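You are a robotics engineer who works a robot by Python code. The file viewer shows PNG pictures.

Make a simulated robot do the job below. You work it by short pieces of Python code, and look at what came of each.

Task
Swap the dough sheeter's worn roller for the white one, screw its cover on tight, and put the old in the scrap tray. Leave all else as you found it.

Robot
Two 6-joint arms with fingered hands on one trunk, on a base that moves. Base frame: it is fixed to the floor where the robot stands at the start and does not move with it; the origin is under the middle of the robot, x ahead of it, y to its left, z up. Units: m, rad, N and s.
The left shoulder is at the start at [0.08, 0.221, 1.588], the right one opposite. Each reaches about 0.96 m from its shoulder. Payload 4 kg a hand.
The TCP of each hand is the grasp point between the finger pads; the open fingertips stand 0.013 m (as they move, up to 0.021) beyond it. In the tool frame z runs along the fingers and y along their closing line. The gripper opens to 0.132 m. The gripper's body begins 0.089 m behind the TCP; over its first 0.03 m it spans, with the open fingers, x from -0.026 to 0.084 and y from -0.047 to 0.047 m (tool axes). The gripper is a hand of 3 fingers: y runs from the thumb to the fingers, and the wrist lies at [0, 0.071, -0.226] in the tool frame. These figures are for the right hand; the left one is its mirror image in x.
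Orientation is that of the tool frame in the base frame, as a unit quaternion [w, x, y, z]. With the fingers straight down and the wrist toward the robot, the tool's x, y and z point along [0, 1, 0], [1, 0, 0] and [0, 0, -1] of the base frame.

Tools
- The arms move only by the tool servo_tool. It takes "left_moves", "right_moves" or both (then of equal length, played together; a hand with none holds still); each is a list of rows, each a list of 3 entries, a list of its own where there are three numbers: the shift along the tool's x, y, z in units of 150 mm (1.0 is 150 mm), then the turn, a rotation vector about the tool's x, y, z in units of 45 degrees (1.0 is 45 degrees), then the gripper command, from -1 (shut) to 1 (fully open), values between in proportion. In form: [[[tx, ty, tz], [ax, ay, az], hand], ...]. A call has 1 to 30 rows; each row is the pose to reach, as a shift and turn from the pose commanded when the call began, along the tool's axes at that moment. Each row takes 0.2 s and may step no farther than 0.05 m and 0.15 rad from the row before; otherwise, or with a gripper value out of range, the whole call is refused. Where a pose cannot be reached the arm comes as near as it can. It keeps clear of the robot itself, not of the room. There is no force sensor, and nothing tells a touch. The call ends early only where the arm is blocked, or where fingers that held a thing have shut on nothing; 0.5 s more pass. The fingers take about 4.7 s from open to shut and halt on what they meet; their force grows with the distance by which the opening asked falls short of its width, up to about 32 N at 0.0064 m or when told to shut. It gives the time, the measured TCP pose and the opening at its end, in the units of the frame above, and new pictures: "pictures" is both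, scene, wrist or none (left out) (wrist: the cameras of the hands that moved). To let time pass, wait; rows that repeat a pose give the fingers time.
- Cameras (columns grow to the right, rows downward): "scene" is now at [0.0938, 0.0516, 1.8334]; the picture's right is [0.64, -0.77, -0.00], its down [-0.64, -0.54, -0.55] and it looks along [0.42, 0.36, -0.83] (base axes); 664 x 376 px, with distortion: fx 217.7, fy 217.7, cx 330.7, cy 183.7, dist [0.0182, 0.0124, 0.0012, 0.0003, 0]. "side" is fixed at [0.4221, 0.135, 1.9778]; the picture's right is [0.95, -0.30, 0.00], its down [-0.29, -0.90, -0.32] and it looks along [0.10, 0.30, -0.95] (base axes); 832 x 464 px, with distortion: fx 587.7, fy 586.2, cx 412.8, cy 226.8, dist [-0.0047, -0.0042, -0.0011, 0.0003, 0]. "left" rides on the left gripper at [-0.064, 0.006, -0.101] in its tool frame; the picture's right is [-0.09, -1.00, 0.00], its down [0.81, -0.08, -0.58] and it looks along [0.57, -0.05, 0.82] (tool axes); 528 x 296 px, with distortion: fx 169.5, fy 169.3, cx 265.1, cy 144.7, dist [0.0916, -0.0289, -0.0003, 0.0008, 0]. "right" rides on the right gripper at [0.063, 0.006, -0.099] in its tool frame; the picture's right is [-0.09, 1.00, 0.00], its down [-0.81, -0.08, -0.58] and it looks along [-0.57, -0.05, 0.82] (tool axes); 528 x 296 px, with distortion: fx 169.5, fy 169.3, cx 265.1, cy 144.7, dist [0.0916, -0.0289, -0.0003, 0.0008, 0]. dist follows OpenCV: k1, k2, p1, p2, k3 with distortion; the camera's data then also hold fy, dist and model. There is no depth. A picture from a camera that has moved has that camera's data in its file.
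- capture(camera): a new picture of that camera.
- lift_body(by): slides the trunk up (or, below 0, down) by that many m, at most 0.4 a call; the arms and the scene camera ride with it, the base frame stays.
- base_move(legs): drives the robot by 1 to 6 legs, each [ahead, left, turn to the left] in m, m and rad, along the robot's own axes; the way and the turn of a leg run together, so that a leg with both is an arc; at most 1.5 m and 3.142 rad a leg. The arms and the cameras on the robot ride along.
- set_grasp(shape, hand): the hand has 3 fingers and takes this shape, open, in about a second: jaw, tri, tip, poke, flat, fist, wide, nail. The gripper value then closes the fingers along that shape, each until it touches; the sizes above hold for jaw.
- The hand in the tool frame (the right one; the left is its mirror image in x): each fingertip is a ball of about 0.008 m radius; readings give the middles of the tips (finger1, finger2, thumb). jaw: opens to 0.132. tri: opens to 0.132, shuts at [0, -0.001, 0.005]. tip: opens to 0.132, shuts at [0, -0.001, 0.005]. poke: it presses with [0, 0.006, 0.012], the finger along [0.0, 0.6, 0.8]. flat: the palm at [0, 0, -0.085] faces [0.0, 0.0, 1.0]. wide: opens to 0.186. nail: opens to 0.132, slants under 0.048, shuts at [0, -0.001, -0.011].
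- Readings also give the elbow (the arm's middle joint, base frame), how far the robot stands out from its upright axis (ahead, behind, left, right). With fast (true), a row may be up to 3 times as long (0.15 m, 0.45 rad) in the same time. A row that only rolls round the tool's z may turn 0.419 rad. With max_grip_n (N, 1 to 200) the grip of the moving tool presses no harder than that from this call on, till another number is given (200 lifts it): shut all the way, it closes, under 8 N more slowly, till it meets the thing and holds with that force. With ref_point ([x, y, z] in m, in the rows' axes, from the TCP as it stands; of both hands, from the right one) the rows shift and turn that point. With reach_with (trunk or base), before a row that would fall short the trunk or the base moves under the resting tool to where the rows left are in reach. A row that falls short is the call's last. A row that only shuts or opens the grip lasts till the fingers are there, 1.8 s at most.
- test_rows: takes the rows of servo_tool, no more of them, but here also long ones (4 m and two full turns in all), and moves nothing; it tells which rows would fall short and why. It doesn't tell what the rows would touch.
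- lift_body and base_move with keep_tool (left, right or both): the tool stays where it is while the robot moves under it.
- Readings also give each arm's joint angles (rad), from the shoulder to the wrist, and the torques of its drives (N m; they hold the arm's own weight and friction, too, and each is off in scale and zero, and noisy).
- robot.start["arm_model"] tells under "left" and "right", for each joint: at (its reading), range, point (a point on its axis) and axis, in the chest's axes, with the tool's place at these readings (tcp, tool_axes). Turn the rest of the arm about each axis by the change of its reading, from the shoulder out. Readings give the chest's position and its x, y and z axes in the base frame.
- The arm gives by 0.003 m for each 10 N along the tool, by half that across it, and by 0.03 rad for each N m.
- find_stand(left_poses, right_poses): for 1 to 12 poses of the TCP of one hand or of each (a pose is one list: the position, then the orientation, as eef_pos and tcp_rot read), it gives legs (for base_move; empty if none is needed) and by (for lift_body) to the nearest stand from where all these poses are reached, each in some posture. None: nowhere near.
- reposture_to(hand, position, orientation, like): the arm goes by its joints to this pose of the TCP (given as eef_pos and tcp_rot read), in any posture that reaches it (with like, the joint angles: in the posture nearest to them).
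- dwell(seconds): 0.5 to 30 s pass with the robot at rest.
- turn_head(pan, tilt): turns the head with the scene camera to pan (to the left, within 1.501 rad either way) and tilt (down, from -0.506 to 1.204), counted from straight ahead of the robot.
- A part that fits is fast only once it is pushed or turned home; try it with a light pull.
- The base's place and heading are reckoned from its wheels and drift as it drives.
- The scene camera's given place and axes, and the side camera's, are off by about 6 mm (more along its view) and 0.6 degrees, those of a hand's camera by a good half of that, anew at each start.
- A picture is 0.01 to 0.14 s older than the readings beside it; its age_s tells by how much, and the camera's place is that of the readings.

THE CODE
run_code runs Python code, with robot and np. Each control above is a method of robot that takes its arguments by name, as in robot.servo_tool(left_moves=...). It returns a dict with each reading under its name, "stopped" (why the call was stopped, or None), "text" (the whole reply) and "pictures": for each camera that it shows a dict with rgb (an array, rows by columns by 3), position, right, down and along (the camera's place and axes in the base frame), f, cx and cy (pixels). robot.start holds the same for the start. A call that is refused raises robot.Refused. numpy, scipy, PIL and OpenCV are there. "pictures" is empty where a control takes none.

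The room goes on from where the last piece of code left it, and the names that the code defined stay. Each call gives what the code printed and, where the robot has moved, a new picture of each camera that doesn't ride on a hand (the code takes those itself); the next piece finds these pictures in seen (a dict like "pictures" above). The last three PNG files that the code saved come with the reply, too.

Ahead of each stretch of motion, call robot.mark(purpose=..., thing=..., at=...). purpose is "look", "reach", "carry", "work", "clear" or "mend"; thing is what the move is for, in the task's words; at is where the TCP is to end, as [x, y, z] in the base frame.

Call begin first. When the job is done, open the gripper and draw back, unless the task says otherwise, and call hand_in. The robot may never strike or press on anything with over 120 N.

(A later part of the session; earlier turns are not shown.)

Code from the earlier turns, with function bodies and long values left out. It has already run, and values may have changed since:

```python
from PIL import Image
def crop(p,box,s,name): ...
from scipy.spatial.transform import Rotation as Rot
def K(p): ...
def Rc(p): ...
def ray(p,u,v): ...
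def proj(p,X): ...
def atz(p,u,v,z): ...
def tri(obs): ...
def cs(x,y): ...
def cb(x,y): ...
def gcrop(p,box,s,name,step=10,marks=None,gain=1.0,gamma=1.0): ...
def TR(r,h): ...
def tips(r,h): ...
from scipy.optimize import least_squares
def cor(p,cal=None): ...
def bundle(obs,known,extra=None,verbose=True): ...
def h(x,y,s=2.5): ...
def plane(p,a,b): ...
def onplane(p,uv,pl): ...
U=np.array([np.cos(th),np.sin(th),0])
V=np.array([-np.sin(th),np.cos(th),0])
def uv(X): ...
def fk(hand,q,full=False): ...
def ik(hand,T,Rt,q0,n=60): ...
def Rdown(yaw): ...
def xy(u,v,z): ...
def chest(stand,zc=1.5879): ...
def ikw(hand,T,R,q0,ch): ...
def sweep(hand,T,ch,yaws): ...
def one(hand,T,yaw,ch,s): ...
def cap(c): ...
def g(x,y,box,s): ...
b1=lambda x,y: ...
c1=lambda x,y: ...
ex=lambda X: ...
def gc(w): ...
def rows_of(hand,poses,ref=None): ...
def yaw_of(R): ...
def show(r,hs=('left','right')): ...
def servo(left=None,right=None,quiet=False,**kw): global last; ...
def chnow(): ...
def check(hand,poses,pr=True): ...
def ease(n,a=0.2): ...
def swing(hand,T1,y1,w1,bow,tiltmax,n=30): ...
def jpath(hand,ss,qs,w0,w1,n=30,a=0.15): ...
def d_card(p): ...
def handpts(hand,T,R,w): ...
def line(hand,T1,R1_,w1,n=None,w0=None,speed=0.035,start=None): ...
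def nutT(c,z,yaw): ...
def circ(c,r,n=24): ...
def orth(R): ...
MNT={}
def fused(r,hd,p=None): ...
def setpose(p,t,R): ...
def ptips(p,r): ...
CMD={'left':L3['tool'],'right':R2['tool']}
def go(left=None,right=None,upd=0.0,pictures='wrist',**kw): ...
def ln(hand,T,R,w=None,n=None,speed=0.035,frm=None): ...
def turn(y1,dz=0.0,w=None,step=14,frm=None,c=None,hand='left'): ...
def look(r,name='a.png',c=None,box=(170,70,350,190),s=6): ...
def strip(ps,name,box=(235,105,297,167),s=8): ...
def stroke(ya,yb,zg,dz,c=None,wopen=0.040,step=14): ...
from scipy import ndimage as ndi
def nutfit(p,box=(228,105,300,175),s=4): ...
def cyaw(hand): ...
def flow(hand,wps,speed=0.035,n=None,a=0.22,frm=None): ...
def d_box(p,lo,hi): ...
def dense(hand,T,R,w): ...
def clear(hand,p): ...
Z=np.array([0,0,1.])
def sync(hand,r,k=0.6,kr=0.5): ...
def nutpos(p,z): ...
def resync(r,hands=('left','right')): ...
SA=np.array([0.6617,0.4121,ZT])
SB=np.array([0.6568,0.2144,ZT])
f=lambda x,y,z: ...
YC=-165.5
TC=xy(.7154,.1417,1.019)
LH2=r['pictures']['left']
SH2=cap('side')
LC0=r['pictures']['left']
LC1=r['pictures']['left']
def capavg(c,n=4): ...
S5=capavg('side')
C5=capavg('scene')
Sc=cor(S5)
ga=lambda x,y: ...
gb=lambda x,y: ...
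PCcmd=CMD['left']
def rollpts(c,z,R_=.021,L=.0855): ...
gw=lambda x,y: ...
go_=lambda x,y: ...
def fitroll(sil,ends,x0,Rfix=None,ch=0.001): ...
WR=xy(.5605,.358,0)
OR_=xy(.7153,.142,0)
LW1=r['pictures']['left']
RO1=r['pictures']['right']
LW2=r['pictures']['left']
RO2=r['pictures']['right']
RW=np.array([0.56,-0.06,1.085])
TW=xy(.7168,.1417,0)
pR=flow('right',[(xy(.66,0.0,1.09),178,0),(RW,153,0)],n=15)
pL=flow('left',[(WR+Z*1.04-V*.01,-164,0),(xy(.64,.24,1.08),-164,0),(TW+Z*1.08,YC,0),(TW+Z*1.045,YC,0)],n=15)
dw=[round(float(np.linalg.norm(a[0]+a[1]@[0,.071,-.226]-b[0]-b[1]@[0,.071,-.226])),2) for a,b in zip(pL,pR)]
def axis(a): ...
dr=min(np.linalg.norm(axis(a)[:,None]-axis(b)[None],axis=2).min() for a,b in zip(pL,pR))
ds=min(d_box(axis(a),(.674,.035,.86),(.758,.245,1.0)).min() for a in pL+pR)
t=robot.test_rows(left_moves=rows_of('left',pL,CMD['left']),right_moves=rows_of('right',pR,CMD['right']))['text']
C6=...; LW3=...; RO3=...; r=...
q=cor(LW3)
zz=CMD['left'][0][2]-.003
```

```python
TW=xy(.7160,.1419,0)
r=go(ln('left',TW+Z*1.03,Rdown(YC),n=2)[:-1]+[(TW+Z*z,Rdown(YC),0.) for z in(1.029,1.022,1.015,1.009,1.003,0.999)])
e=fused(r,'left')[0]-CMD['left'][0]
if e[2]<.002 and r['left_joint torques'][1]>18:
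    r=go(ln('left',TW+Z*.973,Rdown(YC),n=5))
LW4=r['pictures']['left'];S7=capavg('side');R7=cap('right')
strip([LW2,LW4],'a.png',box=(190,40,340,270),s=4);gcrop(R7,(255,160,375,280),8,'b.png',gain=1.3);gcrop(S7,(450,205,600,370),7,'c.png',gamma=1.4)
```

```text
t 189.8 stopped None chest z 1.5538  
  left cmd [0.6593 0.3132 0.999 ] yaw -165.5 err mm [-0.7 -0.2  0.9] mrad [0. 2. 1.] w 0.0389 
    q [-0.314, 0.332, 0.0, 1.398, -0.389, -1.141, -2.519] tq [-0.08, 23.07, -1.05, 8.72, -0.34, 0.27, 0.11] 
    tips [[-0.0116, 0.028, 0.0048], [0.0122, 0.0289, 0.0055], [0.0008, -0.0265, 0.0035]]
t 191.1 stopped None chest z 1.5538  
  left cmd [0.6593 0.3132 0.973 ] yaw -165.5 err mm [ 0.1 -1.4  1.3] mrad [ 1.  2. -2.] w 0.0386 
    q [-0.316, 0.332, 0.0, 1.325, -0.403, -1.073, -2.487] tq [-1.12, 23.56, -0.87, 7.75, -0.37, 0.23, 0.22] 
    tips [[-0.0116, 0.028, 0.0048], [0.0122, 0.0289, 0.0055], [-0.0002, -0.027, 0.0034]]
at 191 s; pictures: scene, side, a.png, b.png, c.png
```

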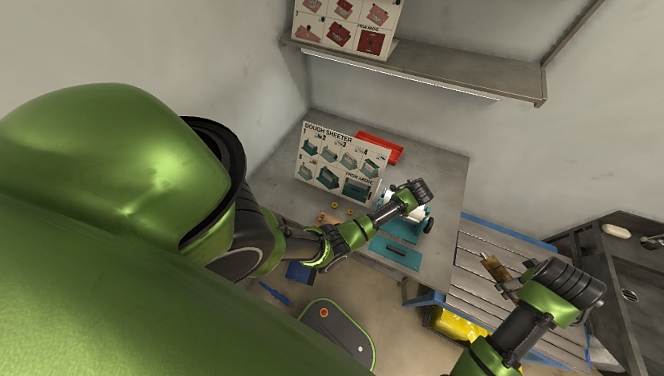

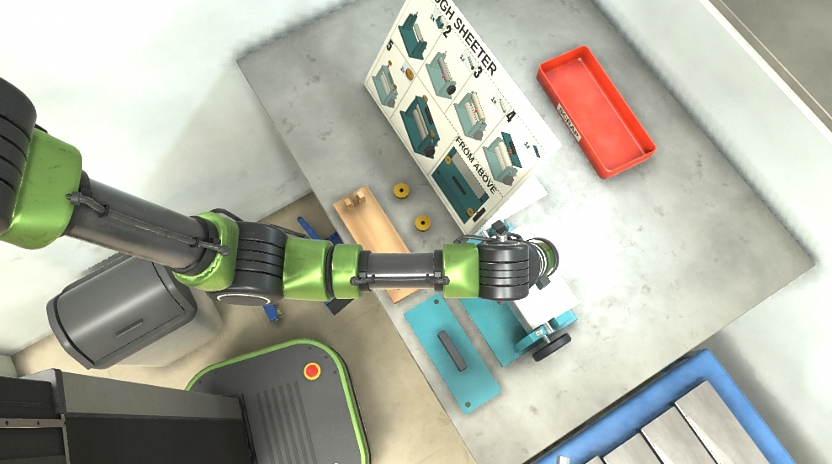

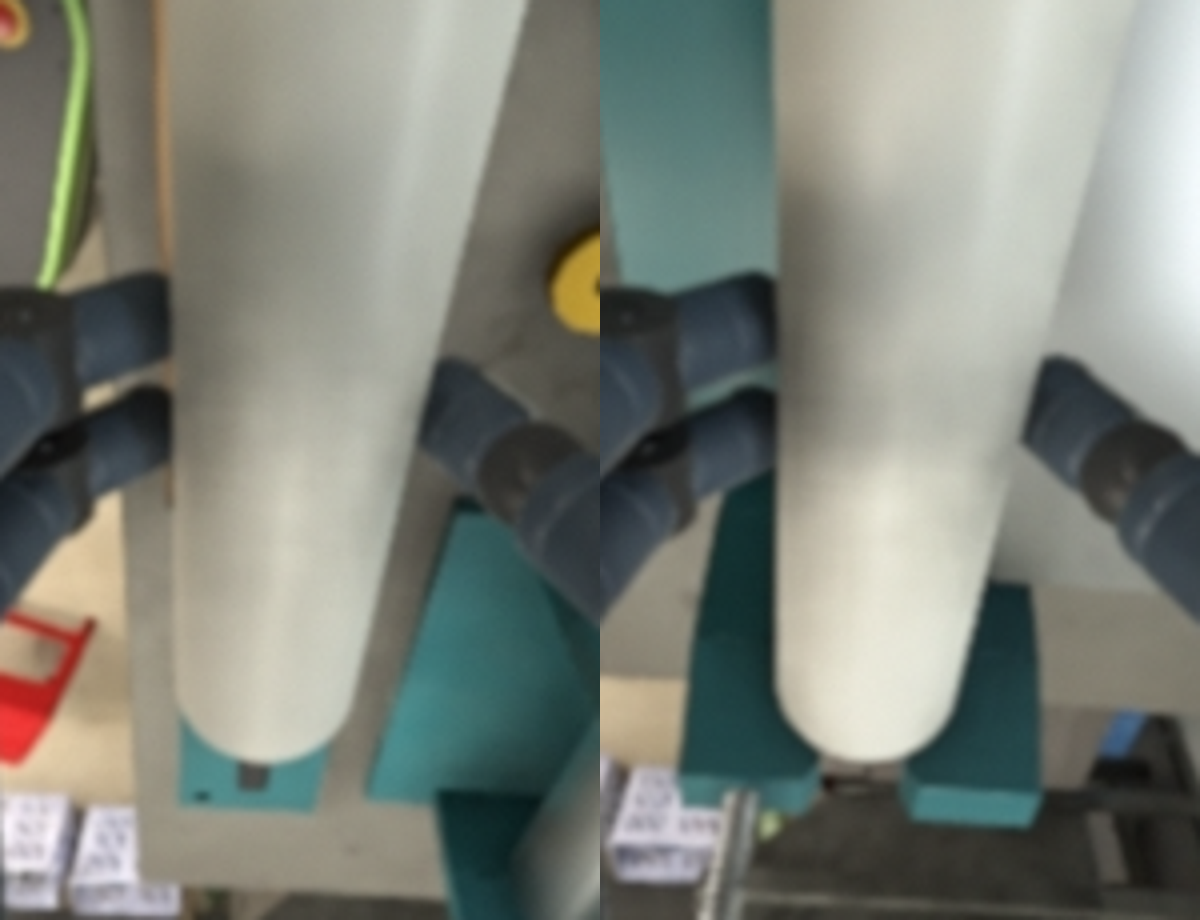

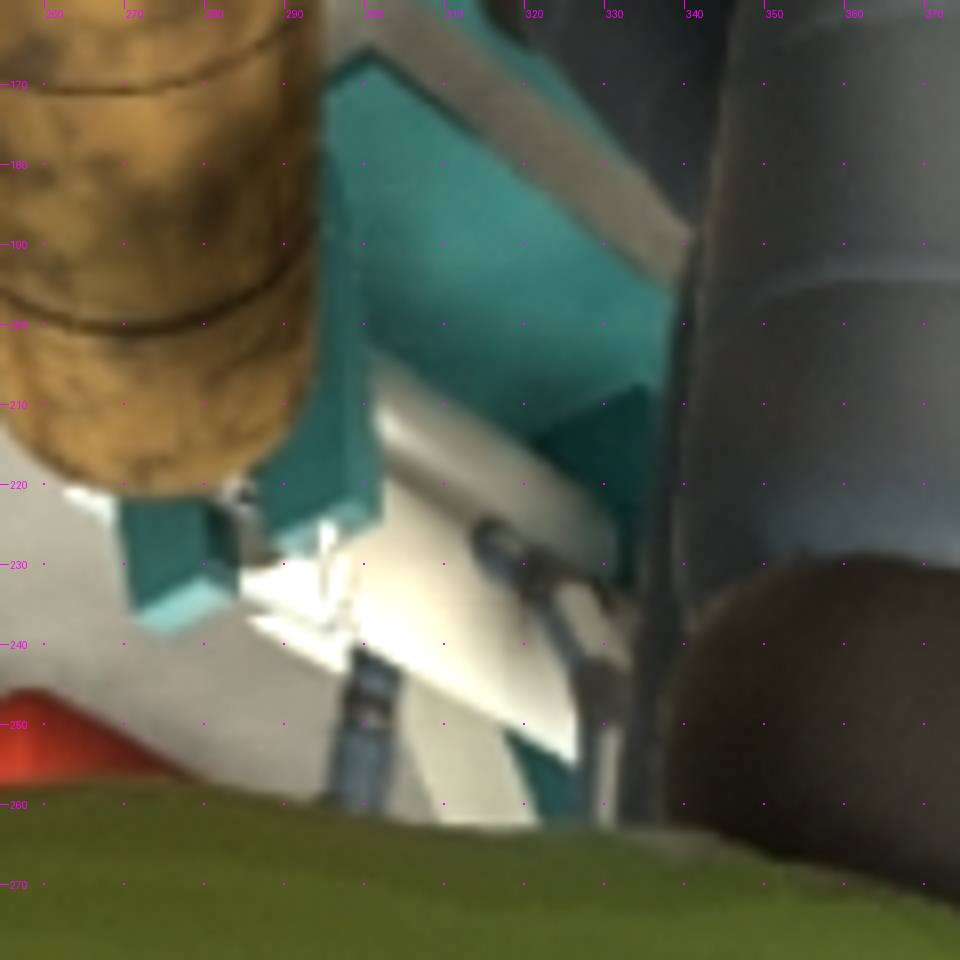

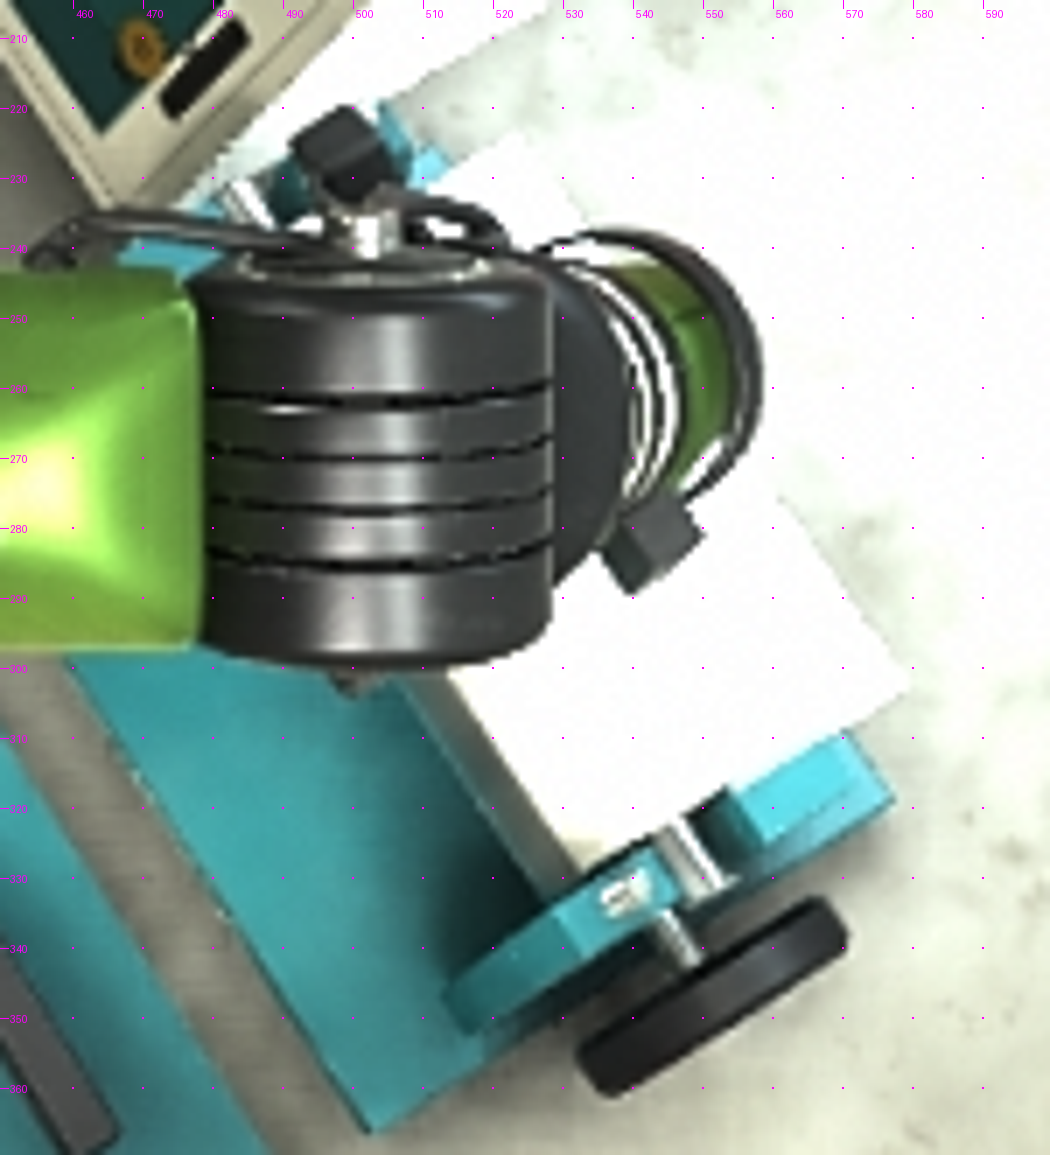

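```python
r=go(ln('left',TW+Z*.968,Rdown(YC),n=3));LW5=r['pictures']['left'];R8=cap('right')
strip([LW4,LW5],'a.png',box=(190,40,340,270),s=4);strip([RO2,RO3,R8],'b.png',box=(210,40,330,250),s=4)
```

```text
t 192.0 stopped None chest z 1.5539  
  left cmd [0.6593 0.3132 0.968 ] yaw -165.5 err mm [ 0.8 -0.3  3.2] mrad [ 0. -1. -2.] w 0.0389 
    q [-0.314, 0.332, 0.0, 1.312, -0.407, -1.061, -2.482] tq [-1.5, 19.72, -1.22, 6.49, 0.15, 0.04, 0.4] 
    tips [[-0.0122, 0.0271, 0.0051], [0.0117, 0.0265, 0.0057], [-0.0002, -0.027, 0.0034]]
at 192 s; pictures: scene, side, a.png, b.png
```

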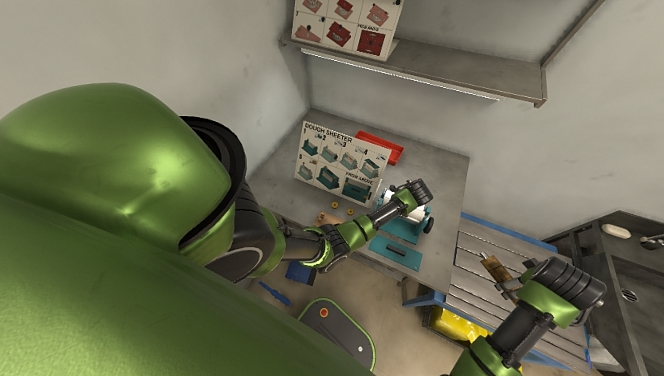

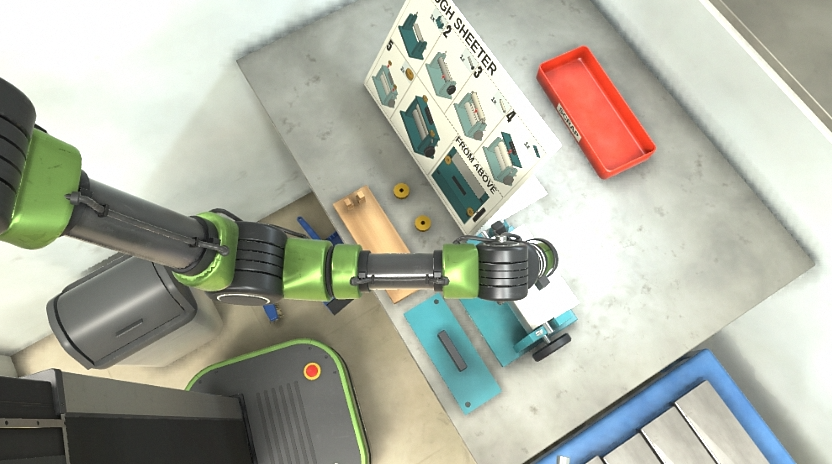

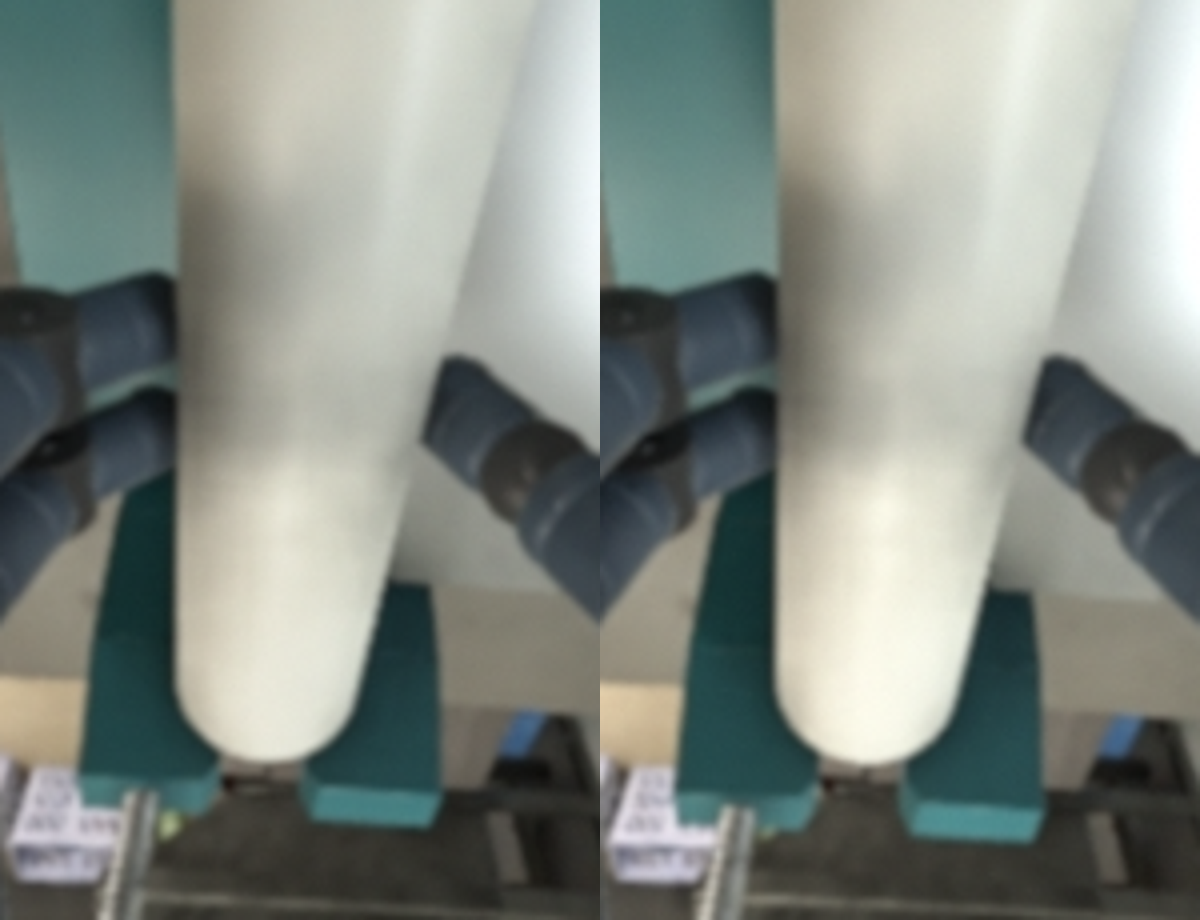

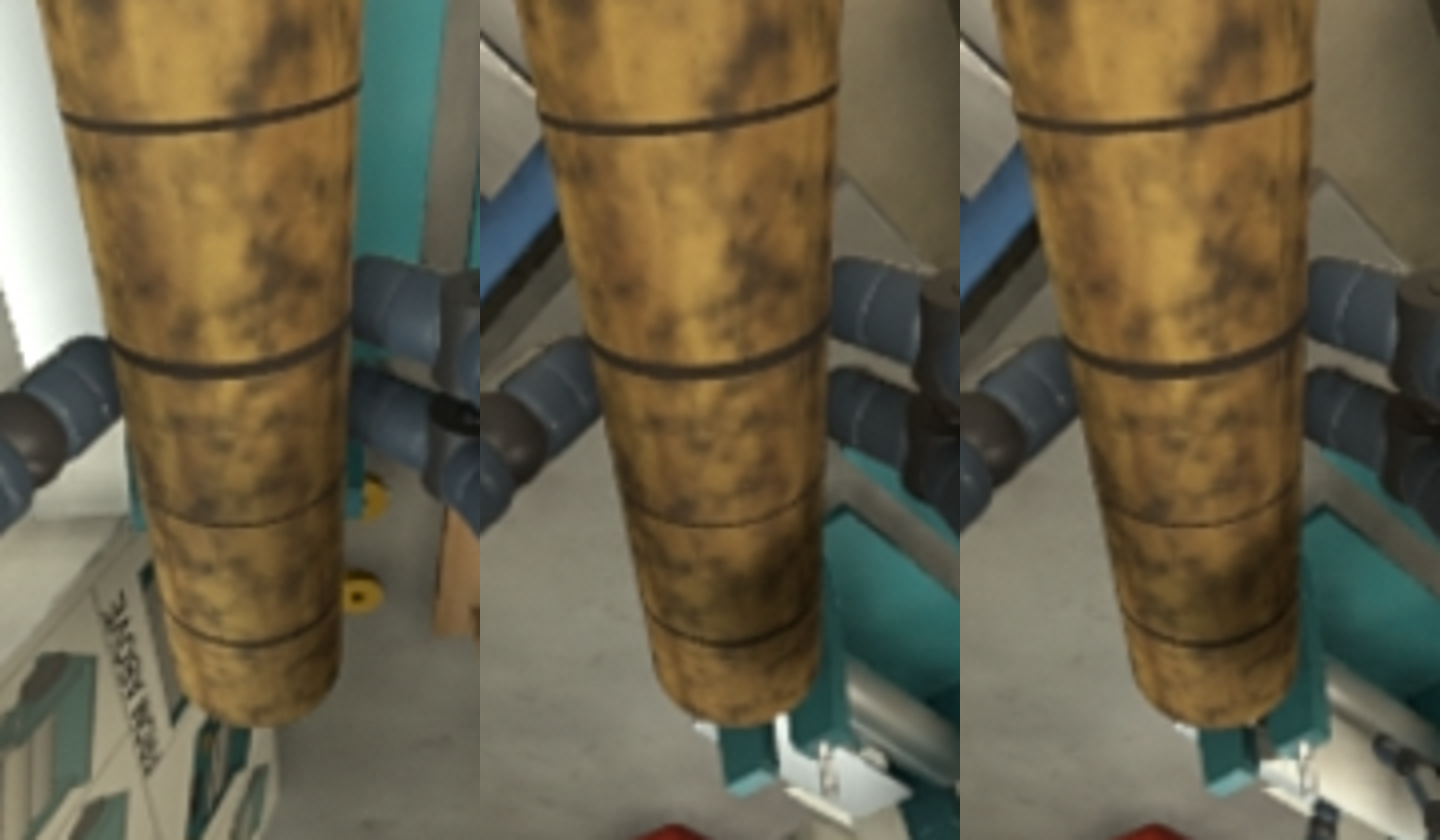

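```python
CMD['left']=(CMD['left'][0]+np.array([0,-.0004,.0007]),CMD['left'][1])
robot.mark(purpose='clear',thing='white roller',at=(TW+Z*1.04).tolist())
r=go([(CMD['left'][0],CMD['left'][1],0.060)])
assert r['left_grip_width']>.055
robot.mark(purpose='reach',thing='cover',at=PCcmd[0].tolist())
PC2=PCcmd[0]*[1,1,0]
p=flow('left',[(TW+Z*1.055,YC,.06),(PC2+Z*1.05,YC,.04),(PC2+Z*.96,YC,.032),(PC2+Z*.915,YC,.032)],speed=.045);clear('left',p)
H=np.vstack([dense('left',*a) for a in p[3:]]);d=d_box(H,(.694,.05,.9),(.738,.23,.991)).min();print(d,[uv(a[0]).round(3) for a in p[:5]]);assert d>.012
r=go(p);sync('left',r,.6,.4);LC3=r['pictures']['left'];S8=capavg('side');C8=capavg('scene')
strip([S5,S8],'a.png',box=(455,205,590,370),s=5);strip([C5,C8],'b.png',box=(365,180,445,250),s=8)
gcrop(LC3,(160,20,380,240),5,'c.png',gain=1.3)
```

```text
t 193.2 stopped None chest z 1.5526  
  left cmd [0.6593 0.3128 0.9687] yaw -165.5 err mm [-0.1  0.3 -1. ] mrad [ 1.  1. -1.] w 0.0596 
    q [-0.314, 0.33, 0.0, 1.307, -0.408, -1.056, -2.477] tq [-0.65, 21.4, -0.78, 6.65, -0.3, 0.24, 0.2] 
    tips [[-0.0115, 0.0387, 0.0046], [0.0114, 0.037, 0.0054], [-0.0004, -0.039, 0.0038]]
rows 10 card 0.094 sheeter 0.000 cradle 0.096
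0.04835422422659563 [array([0.716, 0.141, 0.978]), array([0.711, 0.141, 1.006]), array([0.69 , 0.135, 1.04 ]), array([0.652, 0.126, 1.052]), array([0.612, 0.117, 1.049])]
t 195.8 stopped None chest z 1.5526  
  left cmd [0.5229 0.2409 0.915 ] yaw -165.5 err mm [-0.9  0.6  1.7] mrad [0. 1. 1.] w 0.0321 
    q [-0.585, 0.079, 0.0, 1.489, -0.56, -1.124, -2.171] tq [-0.64, 13.75, -0.62, 6.91, -0.36, 0.16, 0.24] 
    tips [[-0.0122, 0.0246, 0.0052], [0.0119, 0.0241, 0.0052], [-0.0005, -0.0255, 0.0043]]
at 196 s; pictures: scene, side, a.png, b.png, c.png
```

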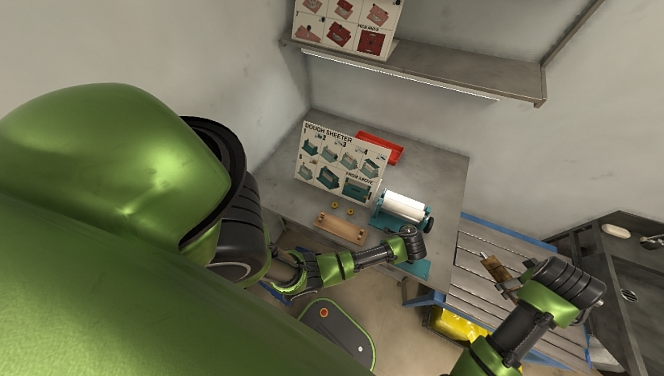

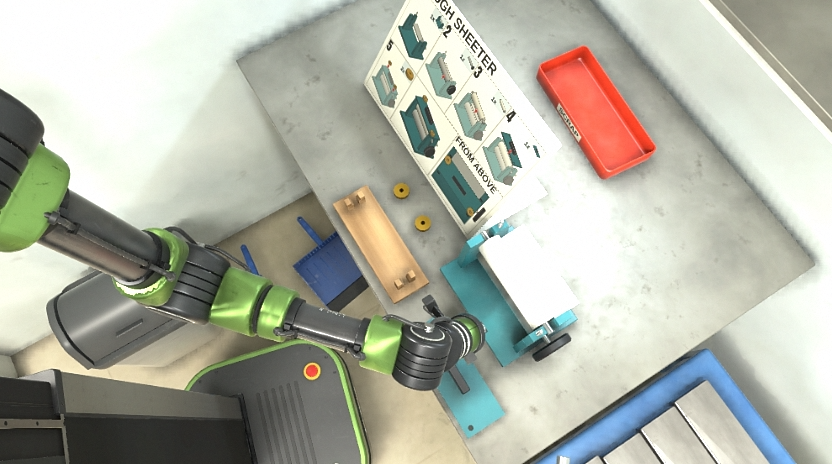

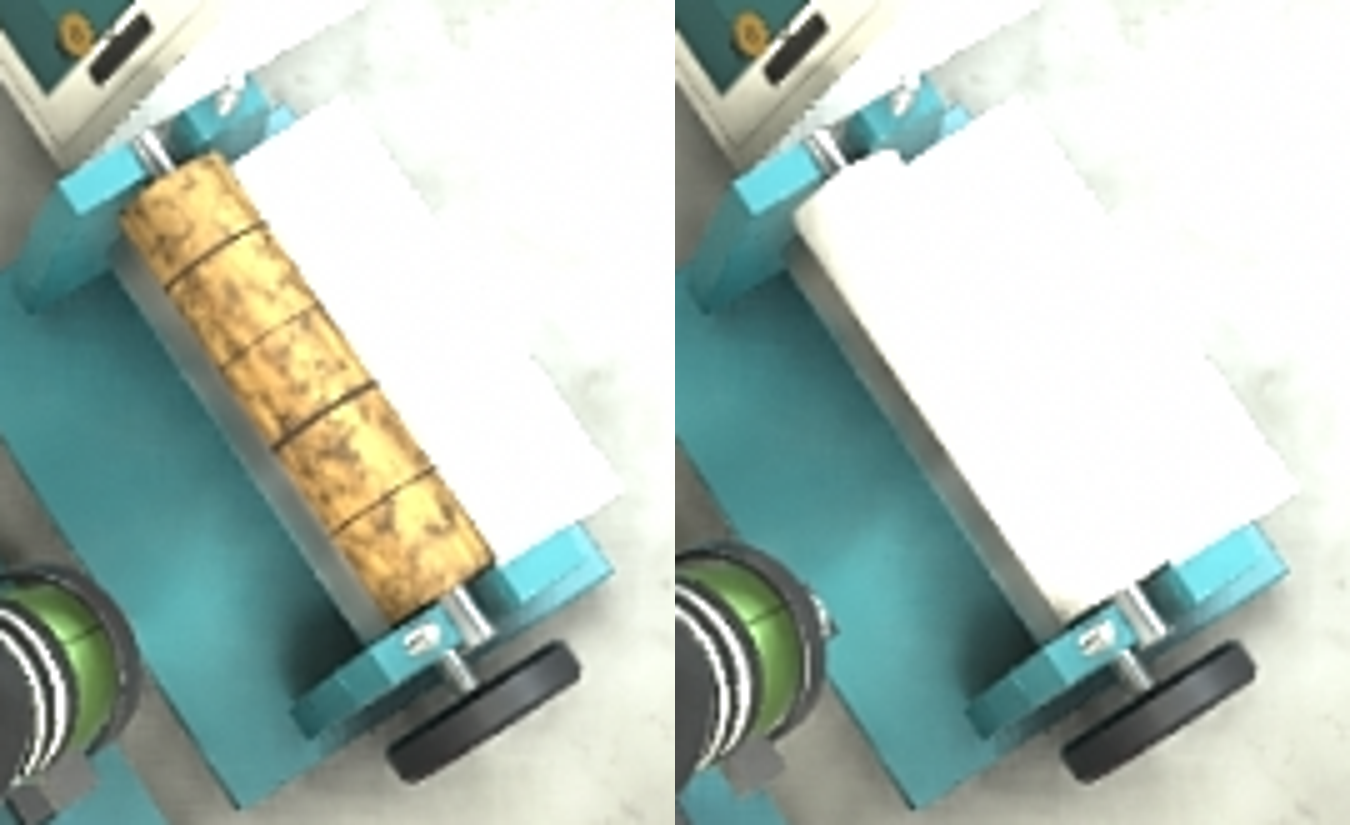

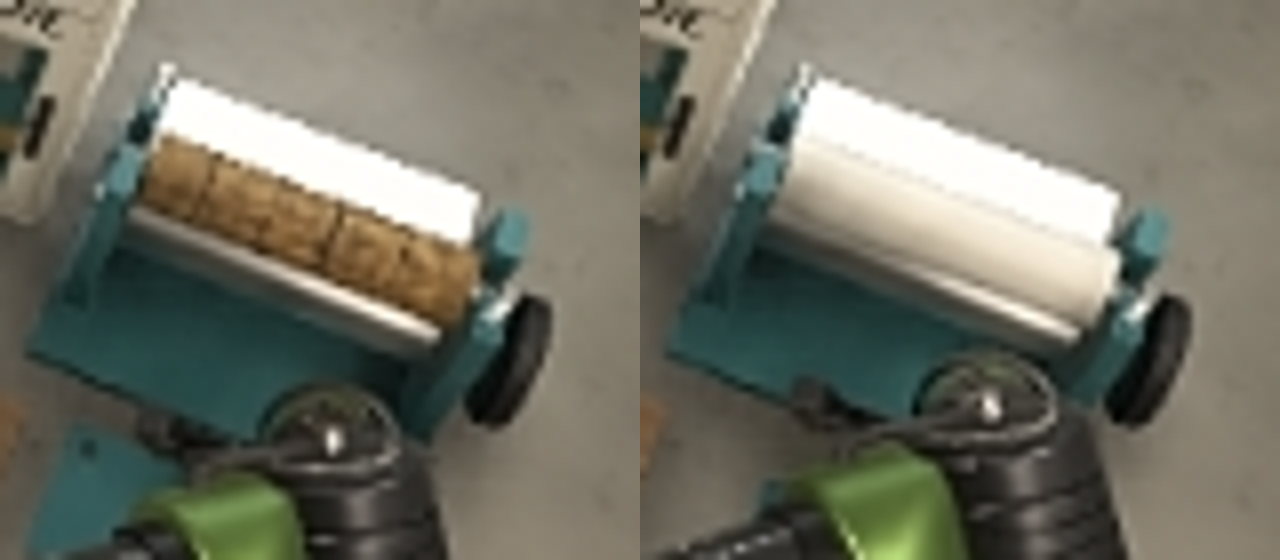

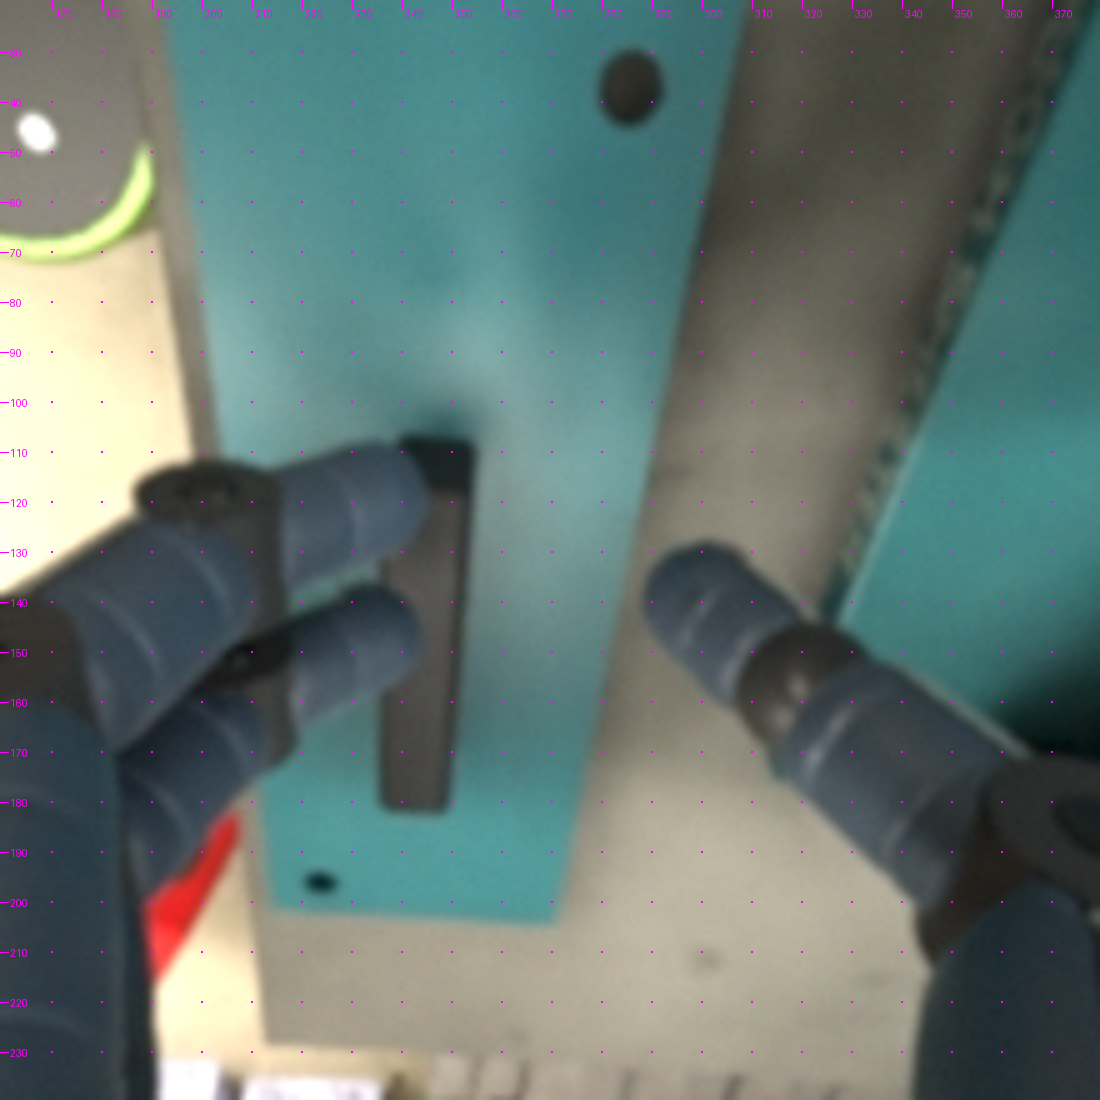

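```python
LC3b=cap('left');setpose(LC3b,*CMD['left']);q=cor(LC3b)
def blob(p,c,rad,dark=True):
    x0,y0=int(c[0]-rad[0]),int(c[1]-rad[1]);a=p['rgb'][y0:y0+2*rad[1]+2,x0:x0+2*rad[0]+2,1].astype(float)
    bg=np.median(np.r_[a[0],a[-1],a[:,0],a[:,-1]]);w=np.clip((bg-a)/(bg-a.min())-.3,0,.4);cy,cx=ndi.center_of_mass(w);return np.array([x0+cx,y0+cy])
for P_ in (LC3,LC3b): hA=blob(P_,(285.7,37.1),(10,11));hB=blob(P_,(223.7,196.1),(6,4));print(hA,hB)
HA,HB=atz(q,*hA,.865),atz(q,*hB,.865);print(uv(HA),uv(HB),uv(HA-HB),'studs',uv(SA-SB),'mid',uv((HA+HB)/2))
f=lambda x,y,z:uv(atz(q,*g(x,y,(160,20),5),z))
for n,a,b,z in(('handle back edge',(473,495),(449,808),.8865),('front',(163,0),(272,907),.865),('back',(746,0),(558,926),.865)):
    A_,B_=f(*a,z),f(*b,z);print(n,A_,B_,np.degrees(np.arctan2(B_[0]-A_[0],A_[1]-B_[1])))
print('hole dia',np.linalg.norm(f(599,88,.865)-f(664,88,.865)))
S9=capavg('side');D=np.abs(S9['rgb'].astype(int)-S7['rgb']).max(2);Image.fromarray(np.clip(D*3,0,255).astype(np.uint8)).save('a.png')
```

```text
[285.8386  37.3042] [223.6436 196.1075]
[285.815   37.3155] [223.6322 196.0851]
[0.5745 0.163  0.865 ] [ 0.5211 -0.0274  0.865 ] [0.0533 0.1903 0.    ] studs [0.0532 0.1905 0.    ] mid [0.5478 0.0678 0.865 ]
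handle back edge [0.5556 0.106  0.8865] [0.5552 0.0292 0.8865] -0.30717574701941425
front [0.5079 0.1659 0.865 ] [ 0.5074 -0.039   0.865 ] -0.15150279556728244
back [0.5885 0.1743 0.865 ] [ 0.5884 -0.0402  0.865 ] -0.02190048730891616
hole dia 0.009547982247217465
at 196 s; pictures: a.png
```

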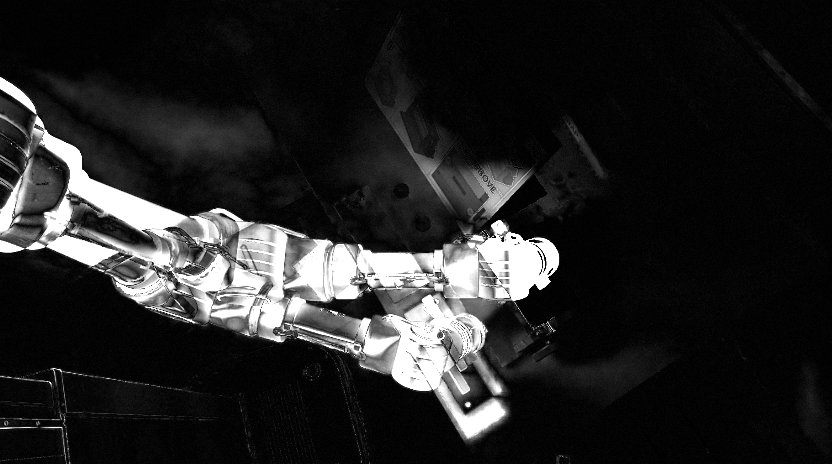

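```python
PC3=xy(.5481,.0676,0)
robot.mark(purpose='reach',thing='cover',at=(PC3+Z*.8817).tolist())
p=flow('left',[(PC3+Z*.915,YC,.032),(PC3+Z*.90,YC,.032),(PC3+Z*.8817,YC,.032)],n=6);check('left',p,False)
r=go(p);LC4=r['pictures']['left'];hB=blob(LC4,(233.5,201),(7,5));print(hB,'ref',blob(LH2,(233.5,200.3),(7,5)),blob(LC1,(233.5,201),(7,5)))
if np.linalg.norm(hB-[233.7,200.8])<3:
    r=go([(CMD['left'][0],CMD['left'][1],0.0)]);LC5=r['pictures']['left'];print(blob(LC5,(233.5,201),(7,5)))
    strip([LH2,LC5],'a.png',box=(190,50,340,230),s=4)
else: strip([LH2,LC4],'a.png',box=(190,50,340,230),s=4)
```

```text
t 197.4 stopped None chest z 1.5526  
  left cmd [0.5148 0.2    0.8817] yaw -165.5 err mm [ 0.2 -0.7 -0.7] mrad [1. 0. 1.] w 0.0319 
    q [-0.677, 0.15, 0.0, 1.295, -0.628, -1.073, -2.007] tq [-0.96, 15.68, -0.7, 6.44, -0.42, 0.06, 0.22] 
    tips [[-0.0122, 0.0246, 0.0052], [0.0119, 0.0241, 0.0052], [-0.0005, -0.0255, 0.0043]]
[232.3052 202.1365] ref [233.6637 200.7968] [233.2848 200.9267]
t 199.1 stopped None chest z 1.5525  
  left cmd [0.5148 0.2    0.8817] yaw -165.5 err mm [ 0.2 -0.9 -1.6] mrad [0. 3. 1.] w 0.0145 
    q [-0.677, 0.15, 0.0, 1.293, -0.627, -1.072, -2.009] tq [-0.31, 16.92, -1.08, 7.25, -0.52, 0.19, 0.18] 
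    tips [[-0.0124, 0.0132, 0.004], [0.0118, 0.0131, 0.0036], [0.0, -0.0135, 0.0032]]
[232.2467 202.6726]
at 199 s; pictures: scene, side, a.png
```

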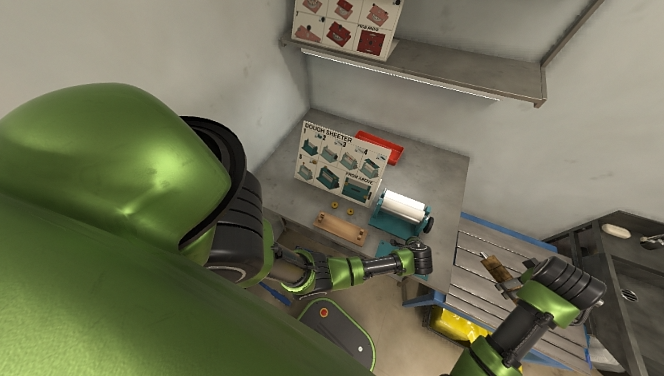

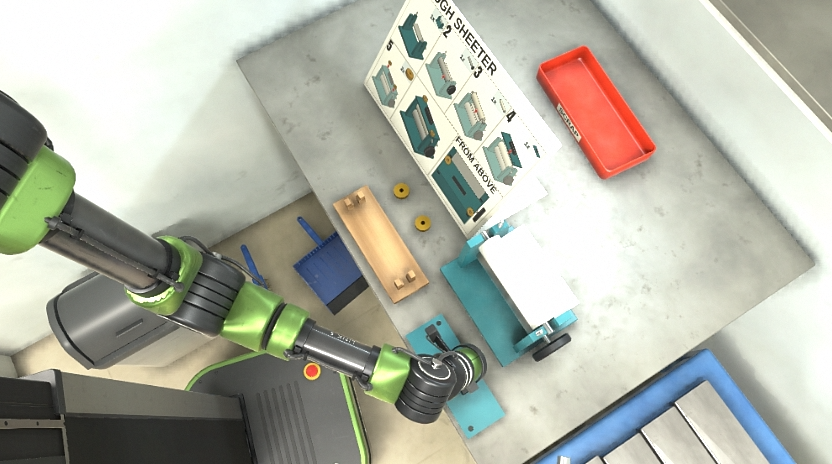

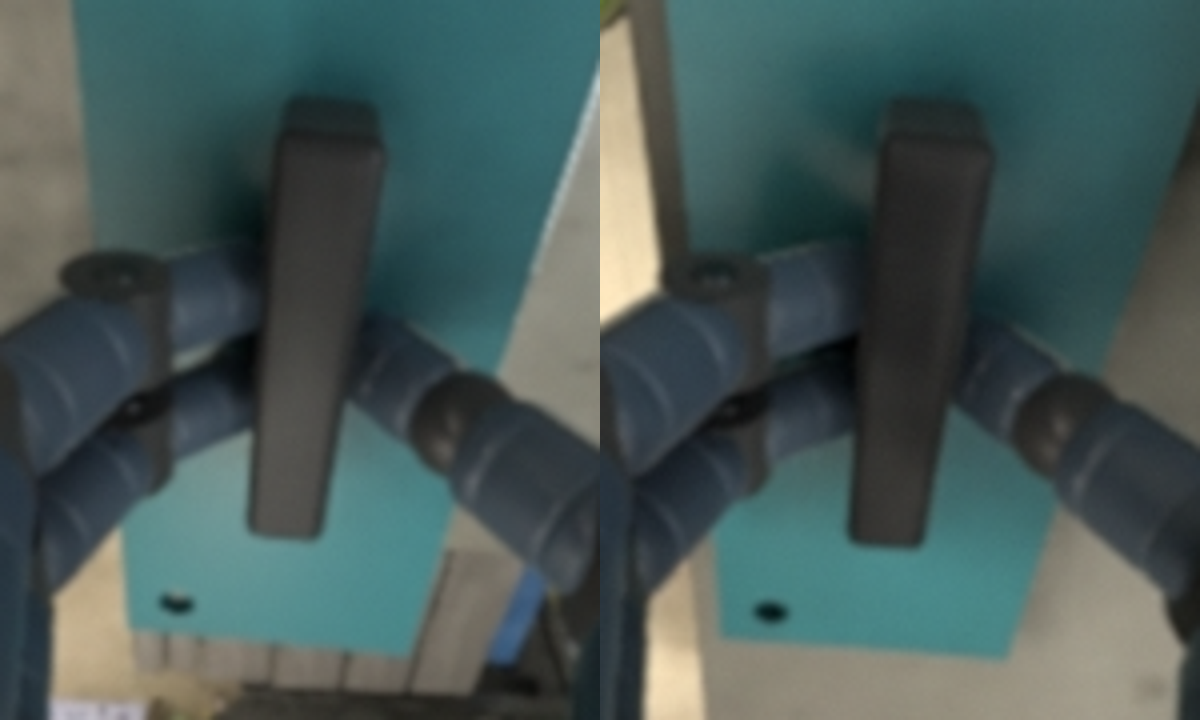

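```python
sync('left',r,.6,.3)
robot.mark(purpose='carry',thing='cover',at=TC.tolist())
r=go(ln('left',CMD['left'][0]+Z*.03,Rdown(YC),n=4));LC6=r['pictures']['left'];print(blob(LC6,(233,202),(7,5)))
strip([LH2,LC6],'a.png',box=(190,0,370,230),s=4)
```

```text
t 200.4 stopped None chest z 1.5526  
  left cmd [0.5149 0.1994 0.9107] yaw -165.5 err mm [ 0.4  0.4 -0.5] mrad [0. 1. 1.] w 0.0144 
    q [-0.675, 0.133, 0.0, 1.407, -0.6, -1.147, -2.068] tq [-0.82, 17.09, -1.3, 8.26, -0.42, 0.09, 0.09] 
    tips [[-0.0124, 0.0132, 0.004], [0.0118, 0.0131, 0.0036], [0.0, -0.0135, 0.0032]]
[232.2573 202.3602]
at 200 s; pictures: scene, side, a.png
```

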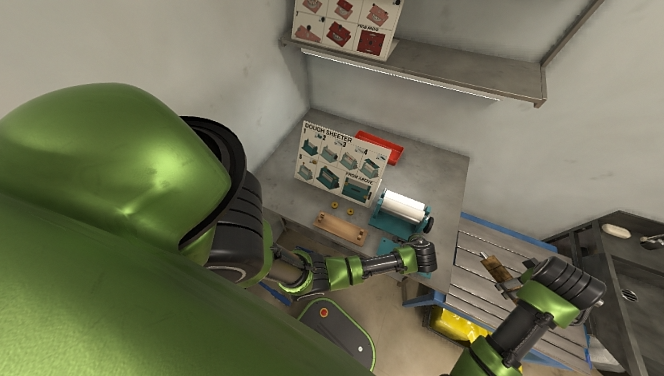

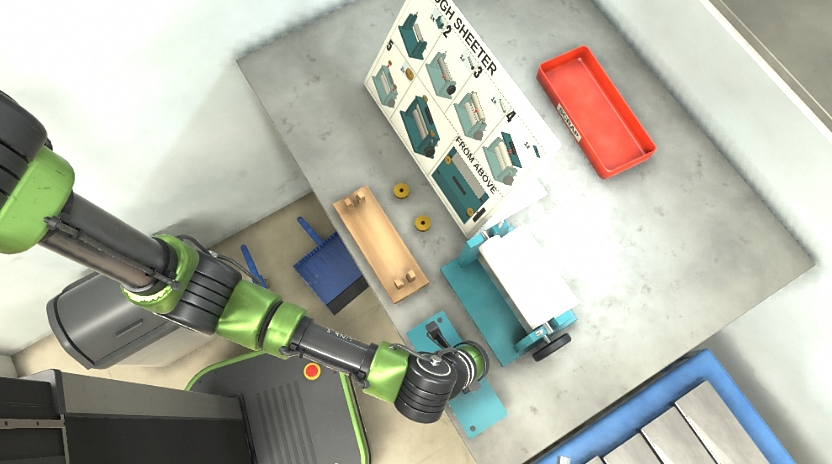

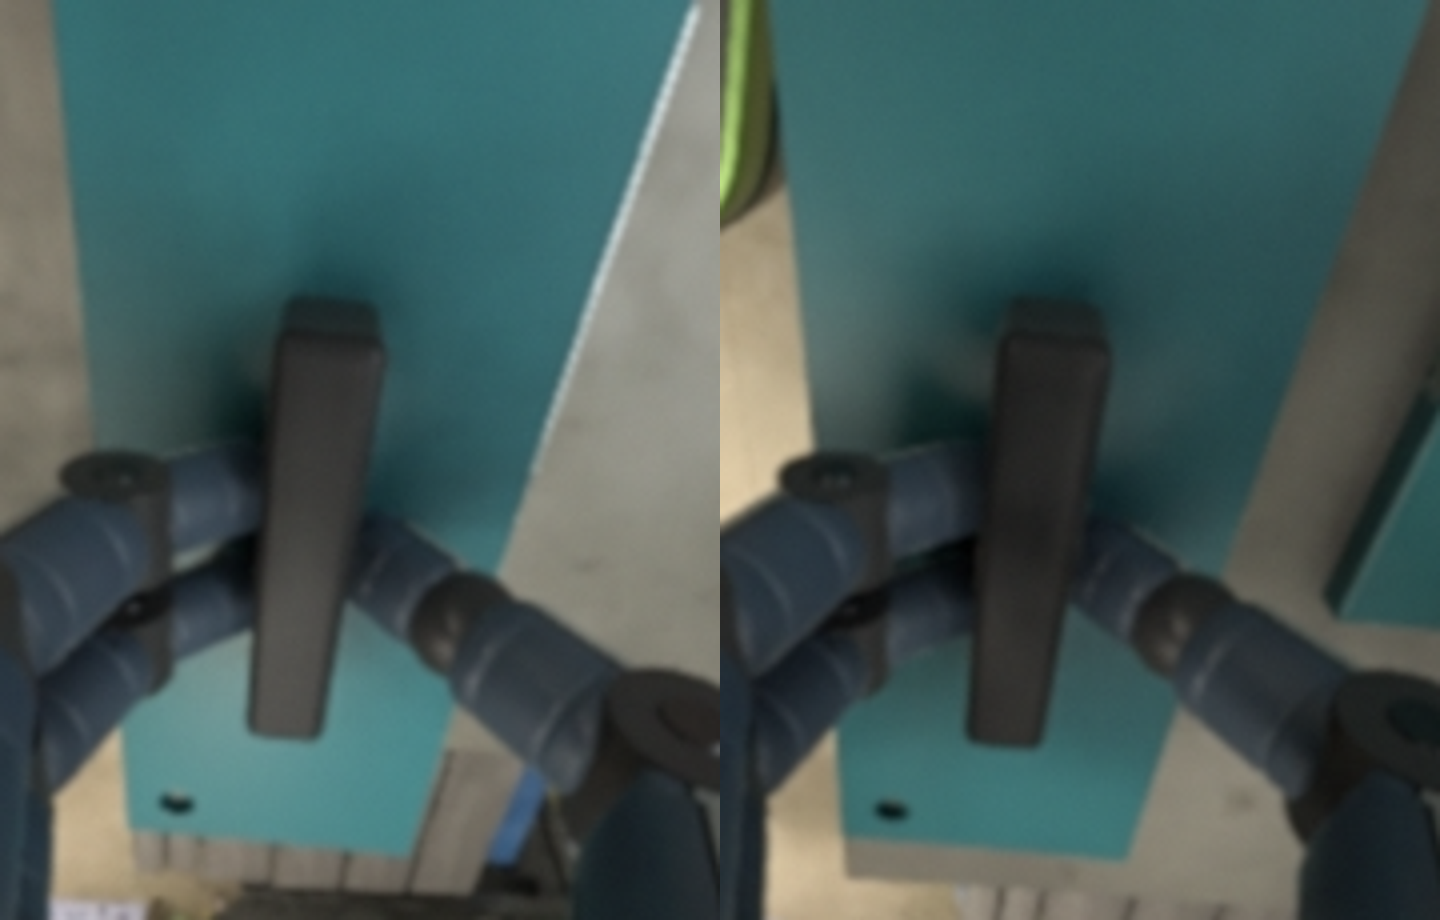

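```python
def toolcam(p):
    q=dict(p);m=MNT[p['cam']];q['position']=m[0];q['right'],q['down'],q['along']=m[1].T;return cor(q)
def edge(p,a,n,rad=4,ch=None):
    ts=np.arange(-rad,rad+.01,.1);tan=np.array([-n[1],n[0]]);img=p['rgb'].astype(float)
    prof=np.mean([[ndi.map_coordinates(img[...,c],[(a+k*tan)[1]+ts*n[1],(a+k*tan)[0]+ts*n[0]],order=1) for c in range(3)] for k in(-1,0,1)],0)
    gm=np.linalg.norm(ndi.gaussian_filter1d(prof,7,axis=1,order=1,mode='nearest'),axis=0);return a+ts[np.argmax(gm)]*n,gm.max()
def fitcover(p,x0=None,skipback=False):
    q=toolcam(p);x=np.array([0,0.0004,.0165,0,0,0.]) if x0 is None else x0.copy()
    segs=[([s,.04,0],[1,0,0]) for s in(-.06,-.05,-.04,-.03,-.02,.085,.095,.103)]+[([s,-.04,0],[1,0,0]) for s in((-.06,-.05,-.04,-.03,-.02,-.01) if not skipback else ())+(.002,.008,.05,.06,.07,.085,.10)]+[([.107,s,0],[0,1,0]) for s in(-.033,-.02,-.01,0,.01)]
    segs+=[([s,k*.007,-.022],[1,0,0]) for s in(-.033,-.025,.02,.032) for k in(-1,1)]+[([.039,s,-.022],[0,1,0]) for s in(-.003,0,.003)]+[([-.039,s,0],[0,1,0]) for s in(-.003,0,.003)]
    P0=np.array([s[0] for s in segs]);D0=np.array([s[1] for s in segs],float)
    W_=lambda x,P:Rot.from_rotvec(x[3:]).apply(P)+x[:3]
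    for it in range(3):
        a=proj(q,W_(x,P0));t=proj(q,W_(x,P0+D0*.001))-a;n=np.stack([t[:,1],-t[:,0]],1);n/=np.linalg.norm(n,axis=1)[:,None]
        E=np.array([edge(p,a[i],n[i],3)[0] for i in range(len(a))])
        s=least_squares(lambda x:np.r_[((proj(q,W_(x,P0))-E)*n).sum(1)/.3,x[3:5]/.02],x,loss='soft_l1',x_scale=.001);x=s.x
    return x,np.abs(s.fun).mean()*.3,W_(x,np.array([[.0952,.0266,0],[-.0952,-.0266,0]]))
for n,p in(('LH2',LH2),('LC0',LC0),('LC1',LC1),('LC5',LC5),('LC6',LC6)):
    x,e,Hh=fitcover(p,skipback=n=='LH2');print(n,(x*1e3).round(1),'%.2f'%e,(Hh*1e3).round(1).tolist(),proj(toolcam(p),Hh[0]))
```

```text
LH2 [-1.  -0.6 14.2 29.9 -1.1  4.2] 0.42 [[94.1, 26.4, 15.1], [-96.1, -27.6, 13.3]] [[233.082  201.6899]]
LC0 [-0.7 -0.6 15.  26.9  3.8  5.2] 0.39 [[94.3, 26.5, 15.4], [-95.8, -27.7, 14.7]] [[233.0052 201.5844]]
LC1 [-0.8 -0.2 15.1  6.6  1.5  4.7] 0.41 [[94.3, 26.8, 15.1], [-95.8, -27.3, 15.1]] [[232.6499 201.7838]]
LC5 [-1.3 -0.2 12.4 14.  -0.3 11.1] 0.39 [[93.6, 27.4, 12.8], [-96.2, -27.9, 12.0]] [[231.7227 203.2397]]
LC6 [-1.3 -0.5 12.7 11.6  1.5 13.1] 0.39 [[93.6, 27.4, 12.8], [-96.1, -28.3, 12.5]] [[231.7745 203.1773]]
at 200 s; pictures: none, as the robot has not moved
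```

```python
YC2=-165.3;TC2=np.array([0.6588,0.3123,0])
T0=CMD['left'][0]*[1,1,0]
p=flow('left',[(T0+Z*1.0,YC,0),(T0+Z*1.075+U*.02+V*.01,YC,0),(TC2+Z*1.075,YC2,0),(TC2+Z*1.051,YC2,0)],speed=.035);check('left',p,False)
def plate(a): return a[0]+np.array([[x,y,.019] for x in np.linspace(-.108,.108,30) for y in np.linspace(-.04,.04,12)])@a[1].T
d=[round(float(d_box(plate(a),(.674,.035,.86),(.758,.245,1.0)).min()),3) for a in p];d2=min(d_box(plate(a),(.685,.042,1),(.694,.051,1.0225)).min() for a in p);print(d,d2);assert min(d)>.02 and d2>.008
r=go(p);sync('left',r,.6,.3);LC7=r['pictures']['left'];S10=capavg('side');R10=cap('right')
x,e,Hh=fitcover(LC7,skipback=True);print((x*1e3).round(1),blob(LC7,(233,202),(7,5)))
print('side hole',blob(SH2,(542.5,329.5),(5,5)),blob(S10,(542.5,329.5),(5,5)))
strip([SH2,S10],'a.png',box=(455,200,590,370),s=5);strip([LH2,LC7],'b.png',box=(190,0,370,240),s=4)
```

```text
[0.086, 0.085, 0.084, 0.082, 0.078, 0.071, 0.059, 0.056, 0.055, 0.049, 0.038, 0.032] 0.009500000000000064
t 203.3 stopped None chest z 1.5537  
  left cmd [0.6588 0.3123 1.051 ] yaw -165.3 err mm [1.6 1.  1.9] mrad [-1.  2. -3.] w 0.0144 
    q [-0.312, 0.349, 0.0, 1.524, -0.368, -1.276, -2.576] tq [-0.72, 22.77, -0.88, 8.09, -0.39, 0.42, 0.2] 
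    tips [[-0.0124, 0.0132, 0.004], [0.0118, 0.0131, 0.0036], [0.0, -0.0135, 0.0032]]
[-1.6 -0.5 11.7 22.3 -2.8 14.1] [232.489  202.3006]
side hole [542.4494 329.1946] [543.2236 328.4938]
at 203 s; pictures: scene, side, a.png, b.png
```

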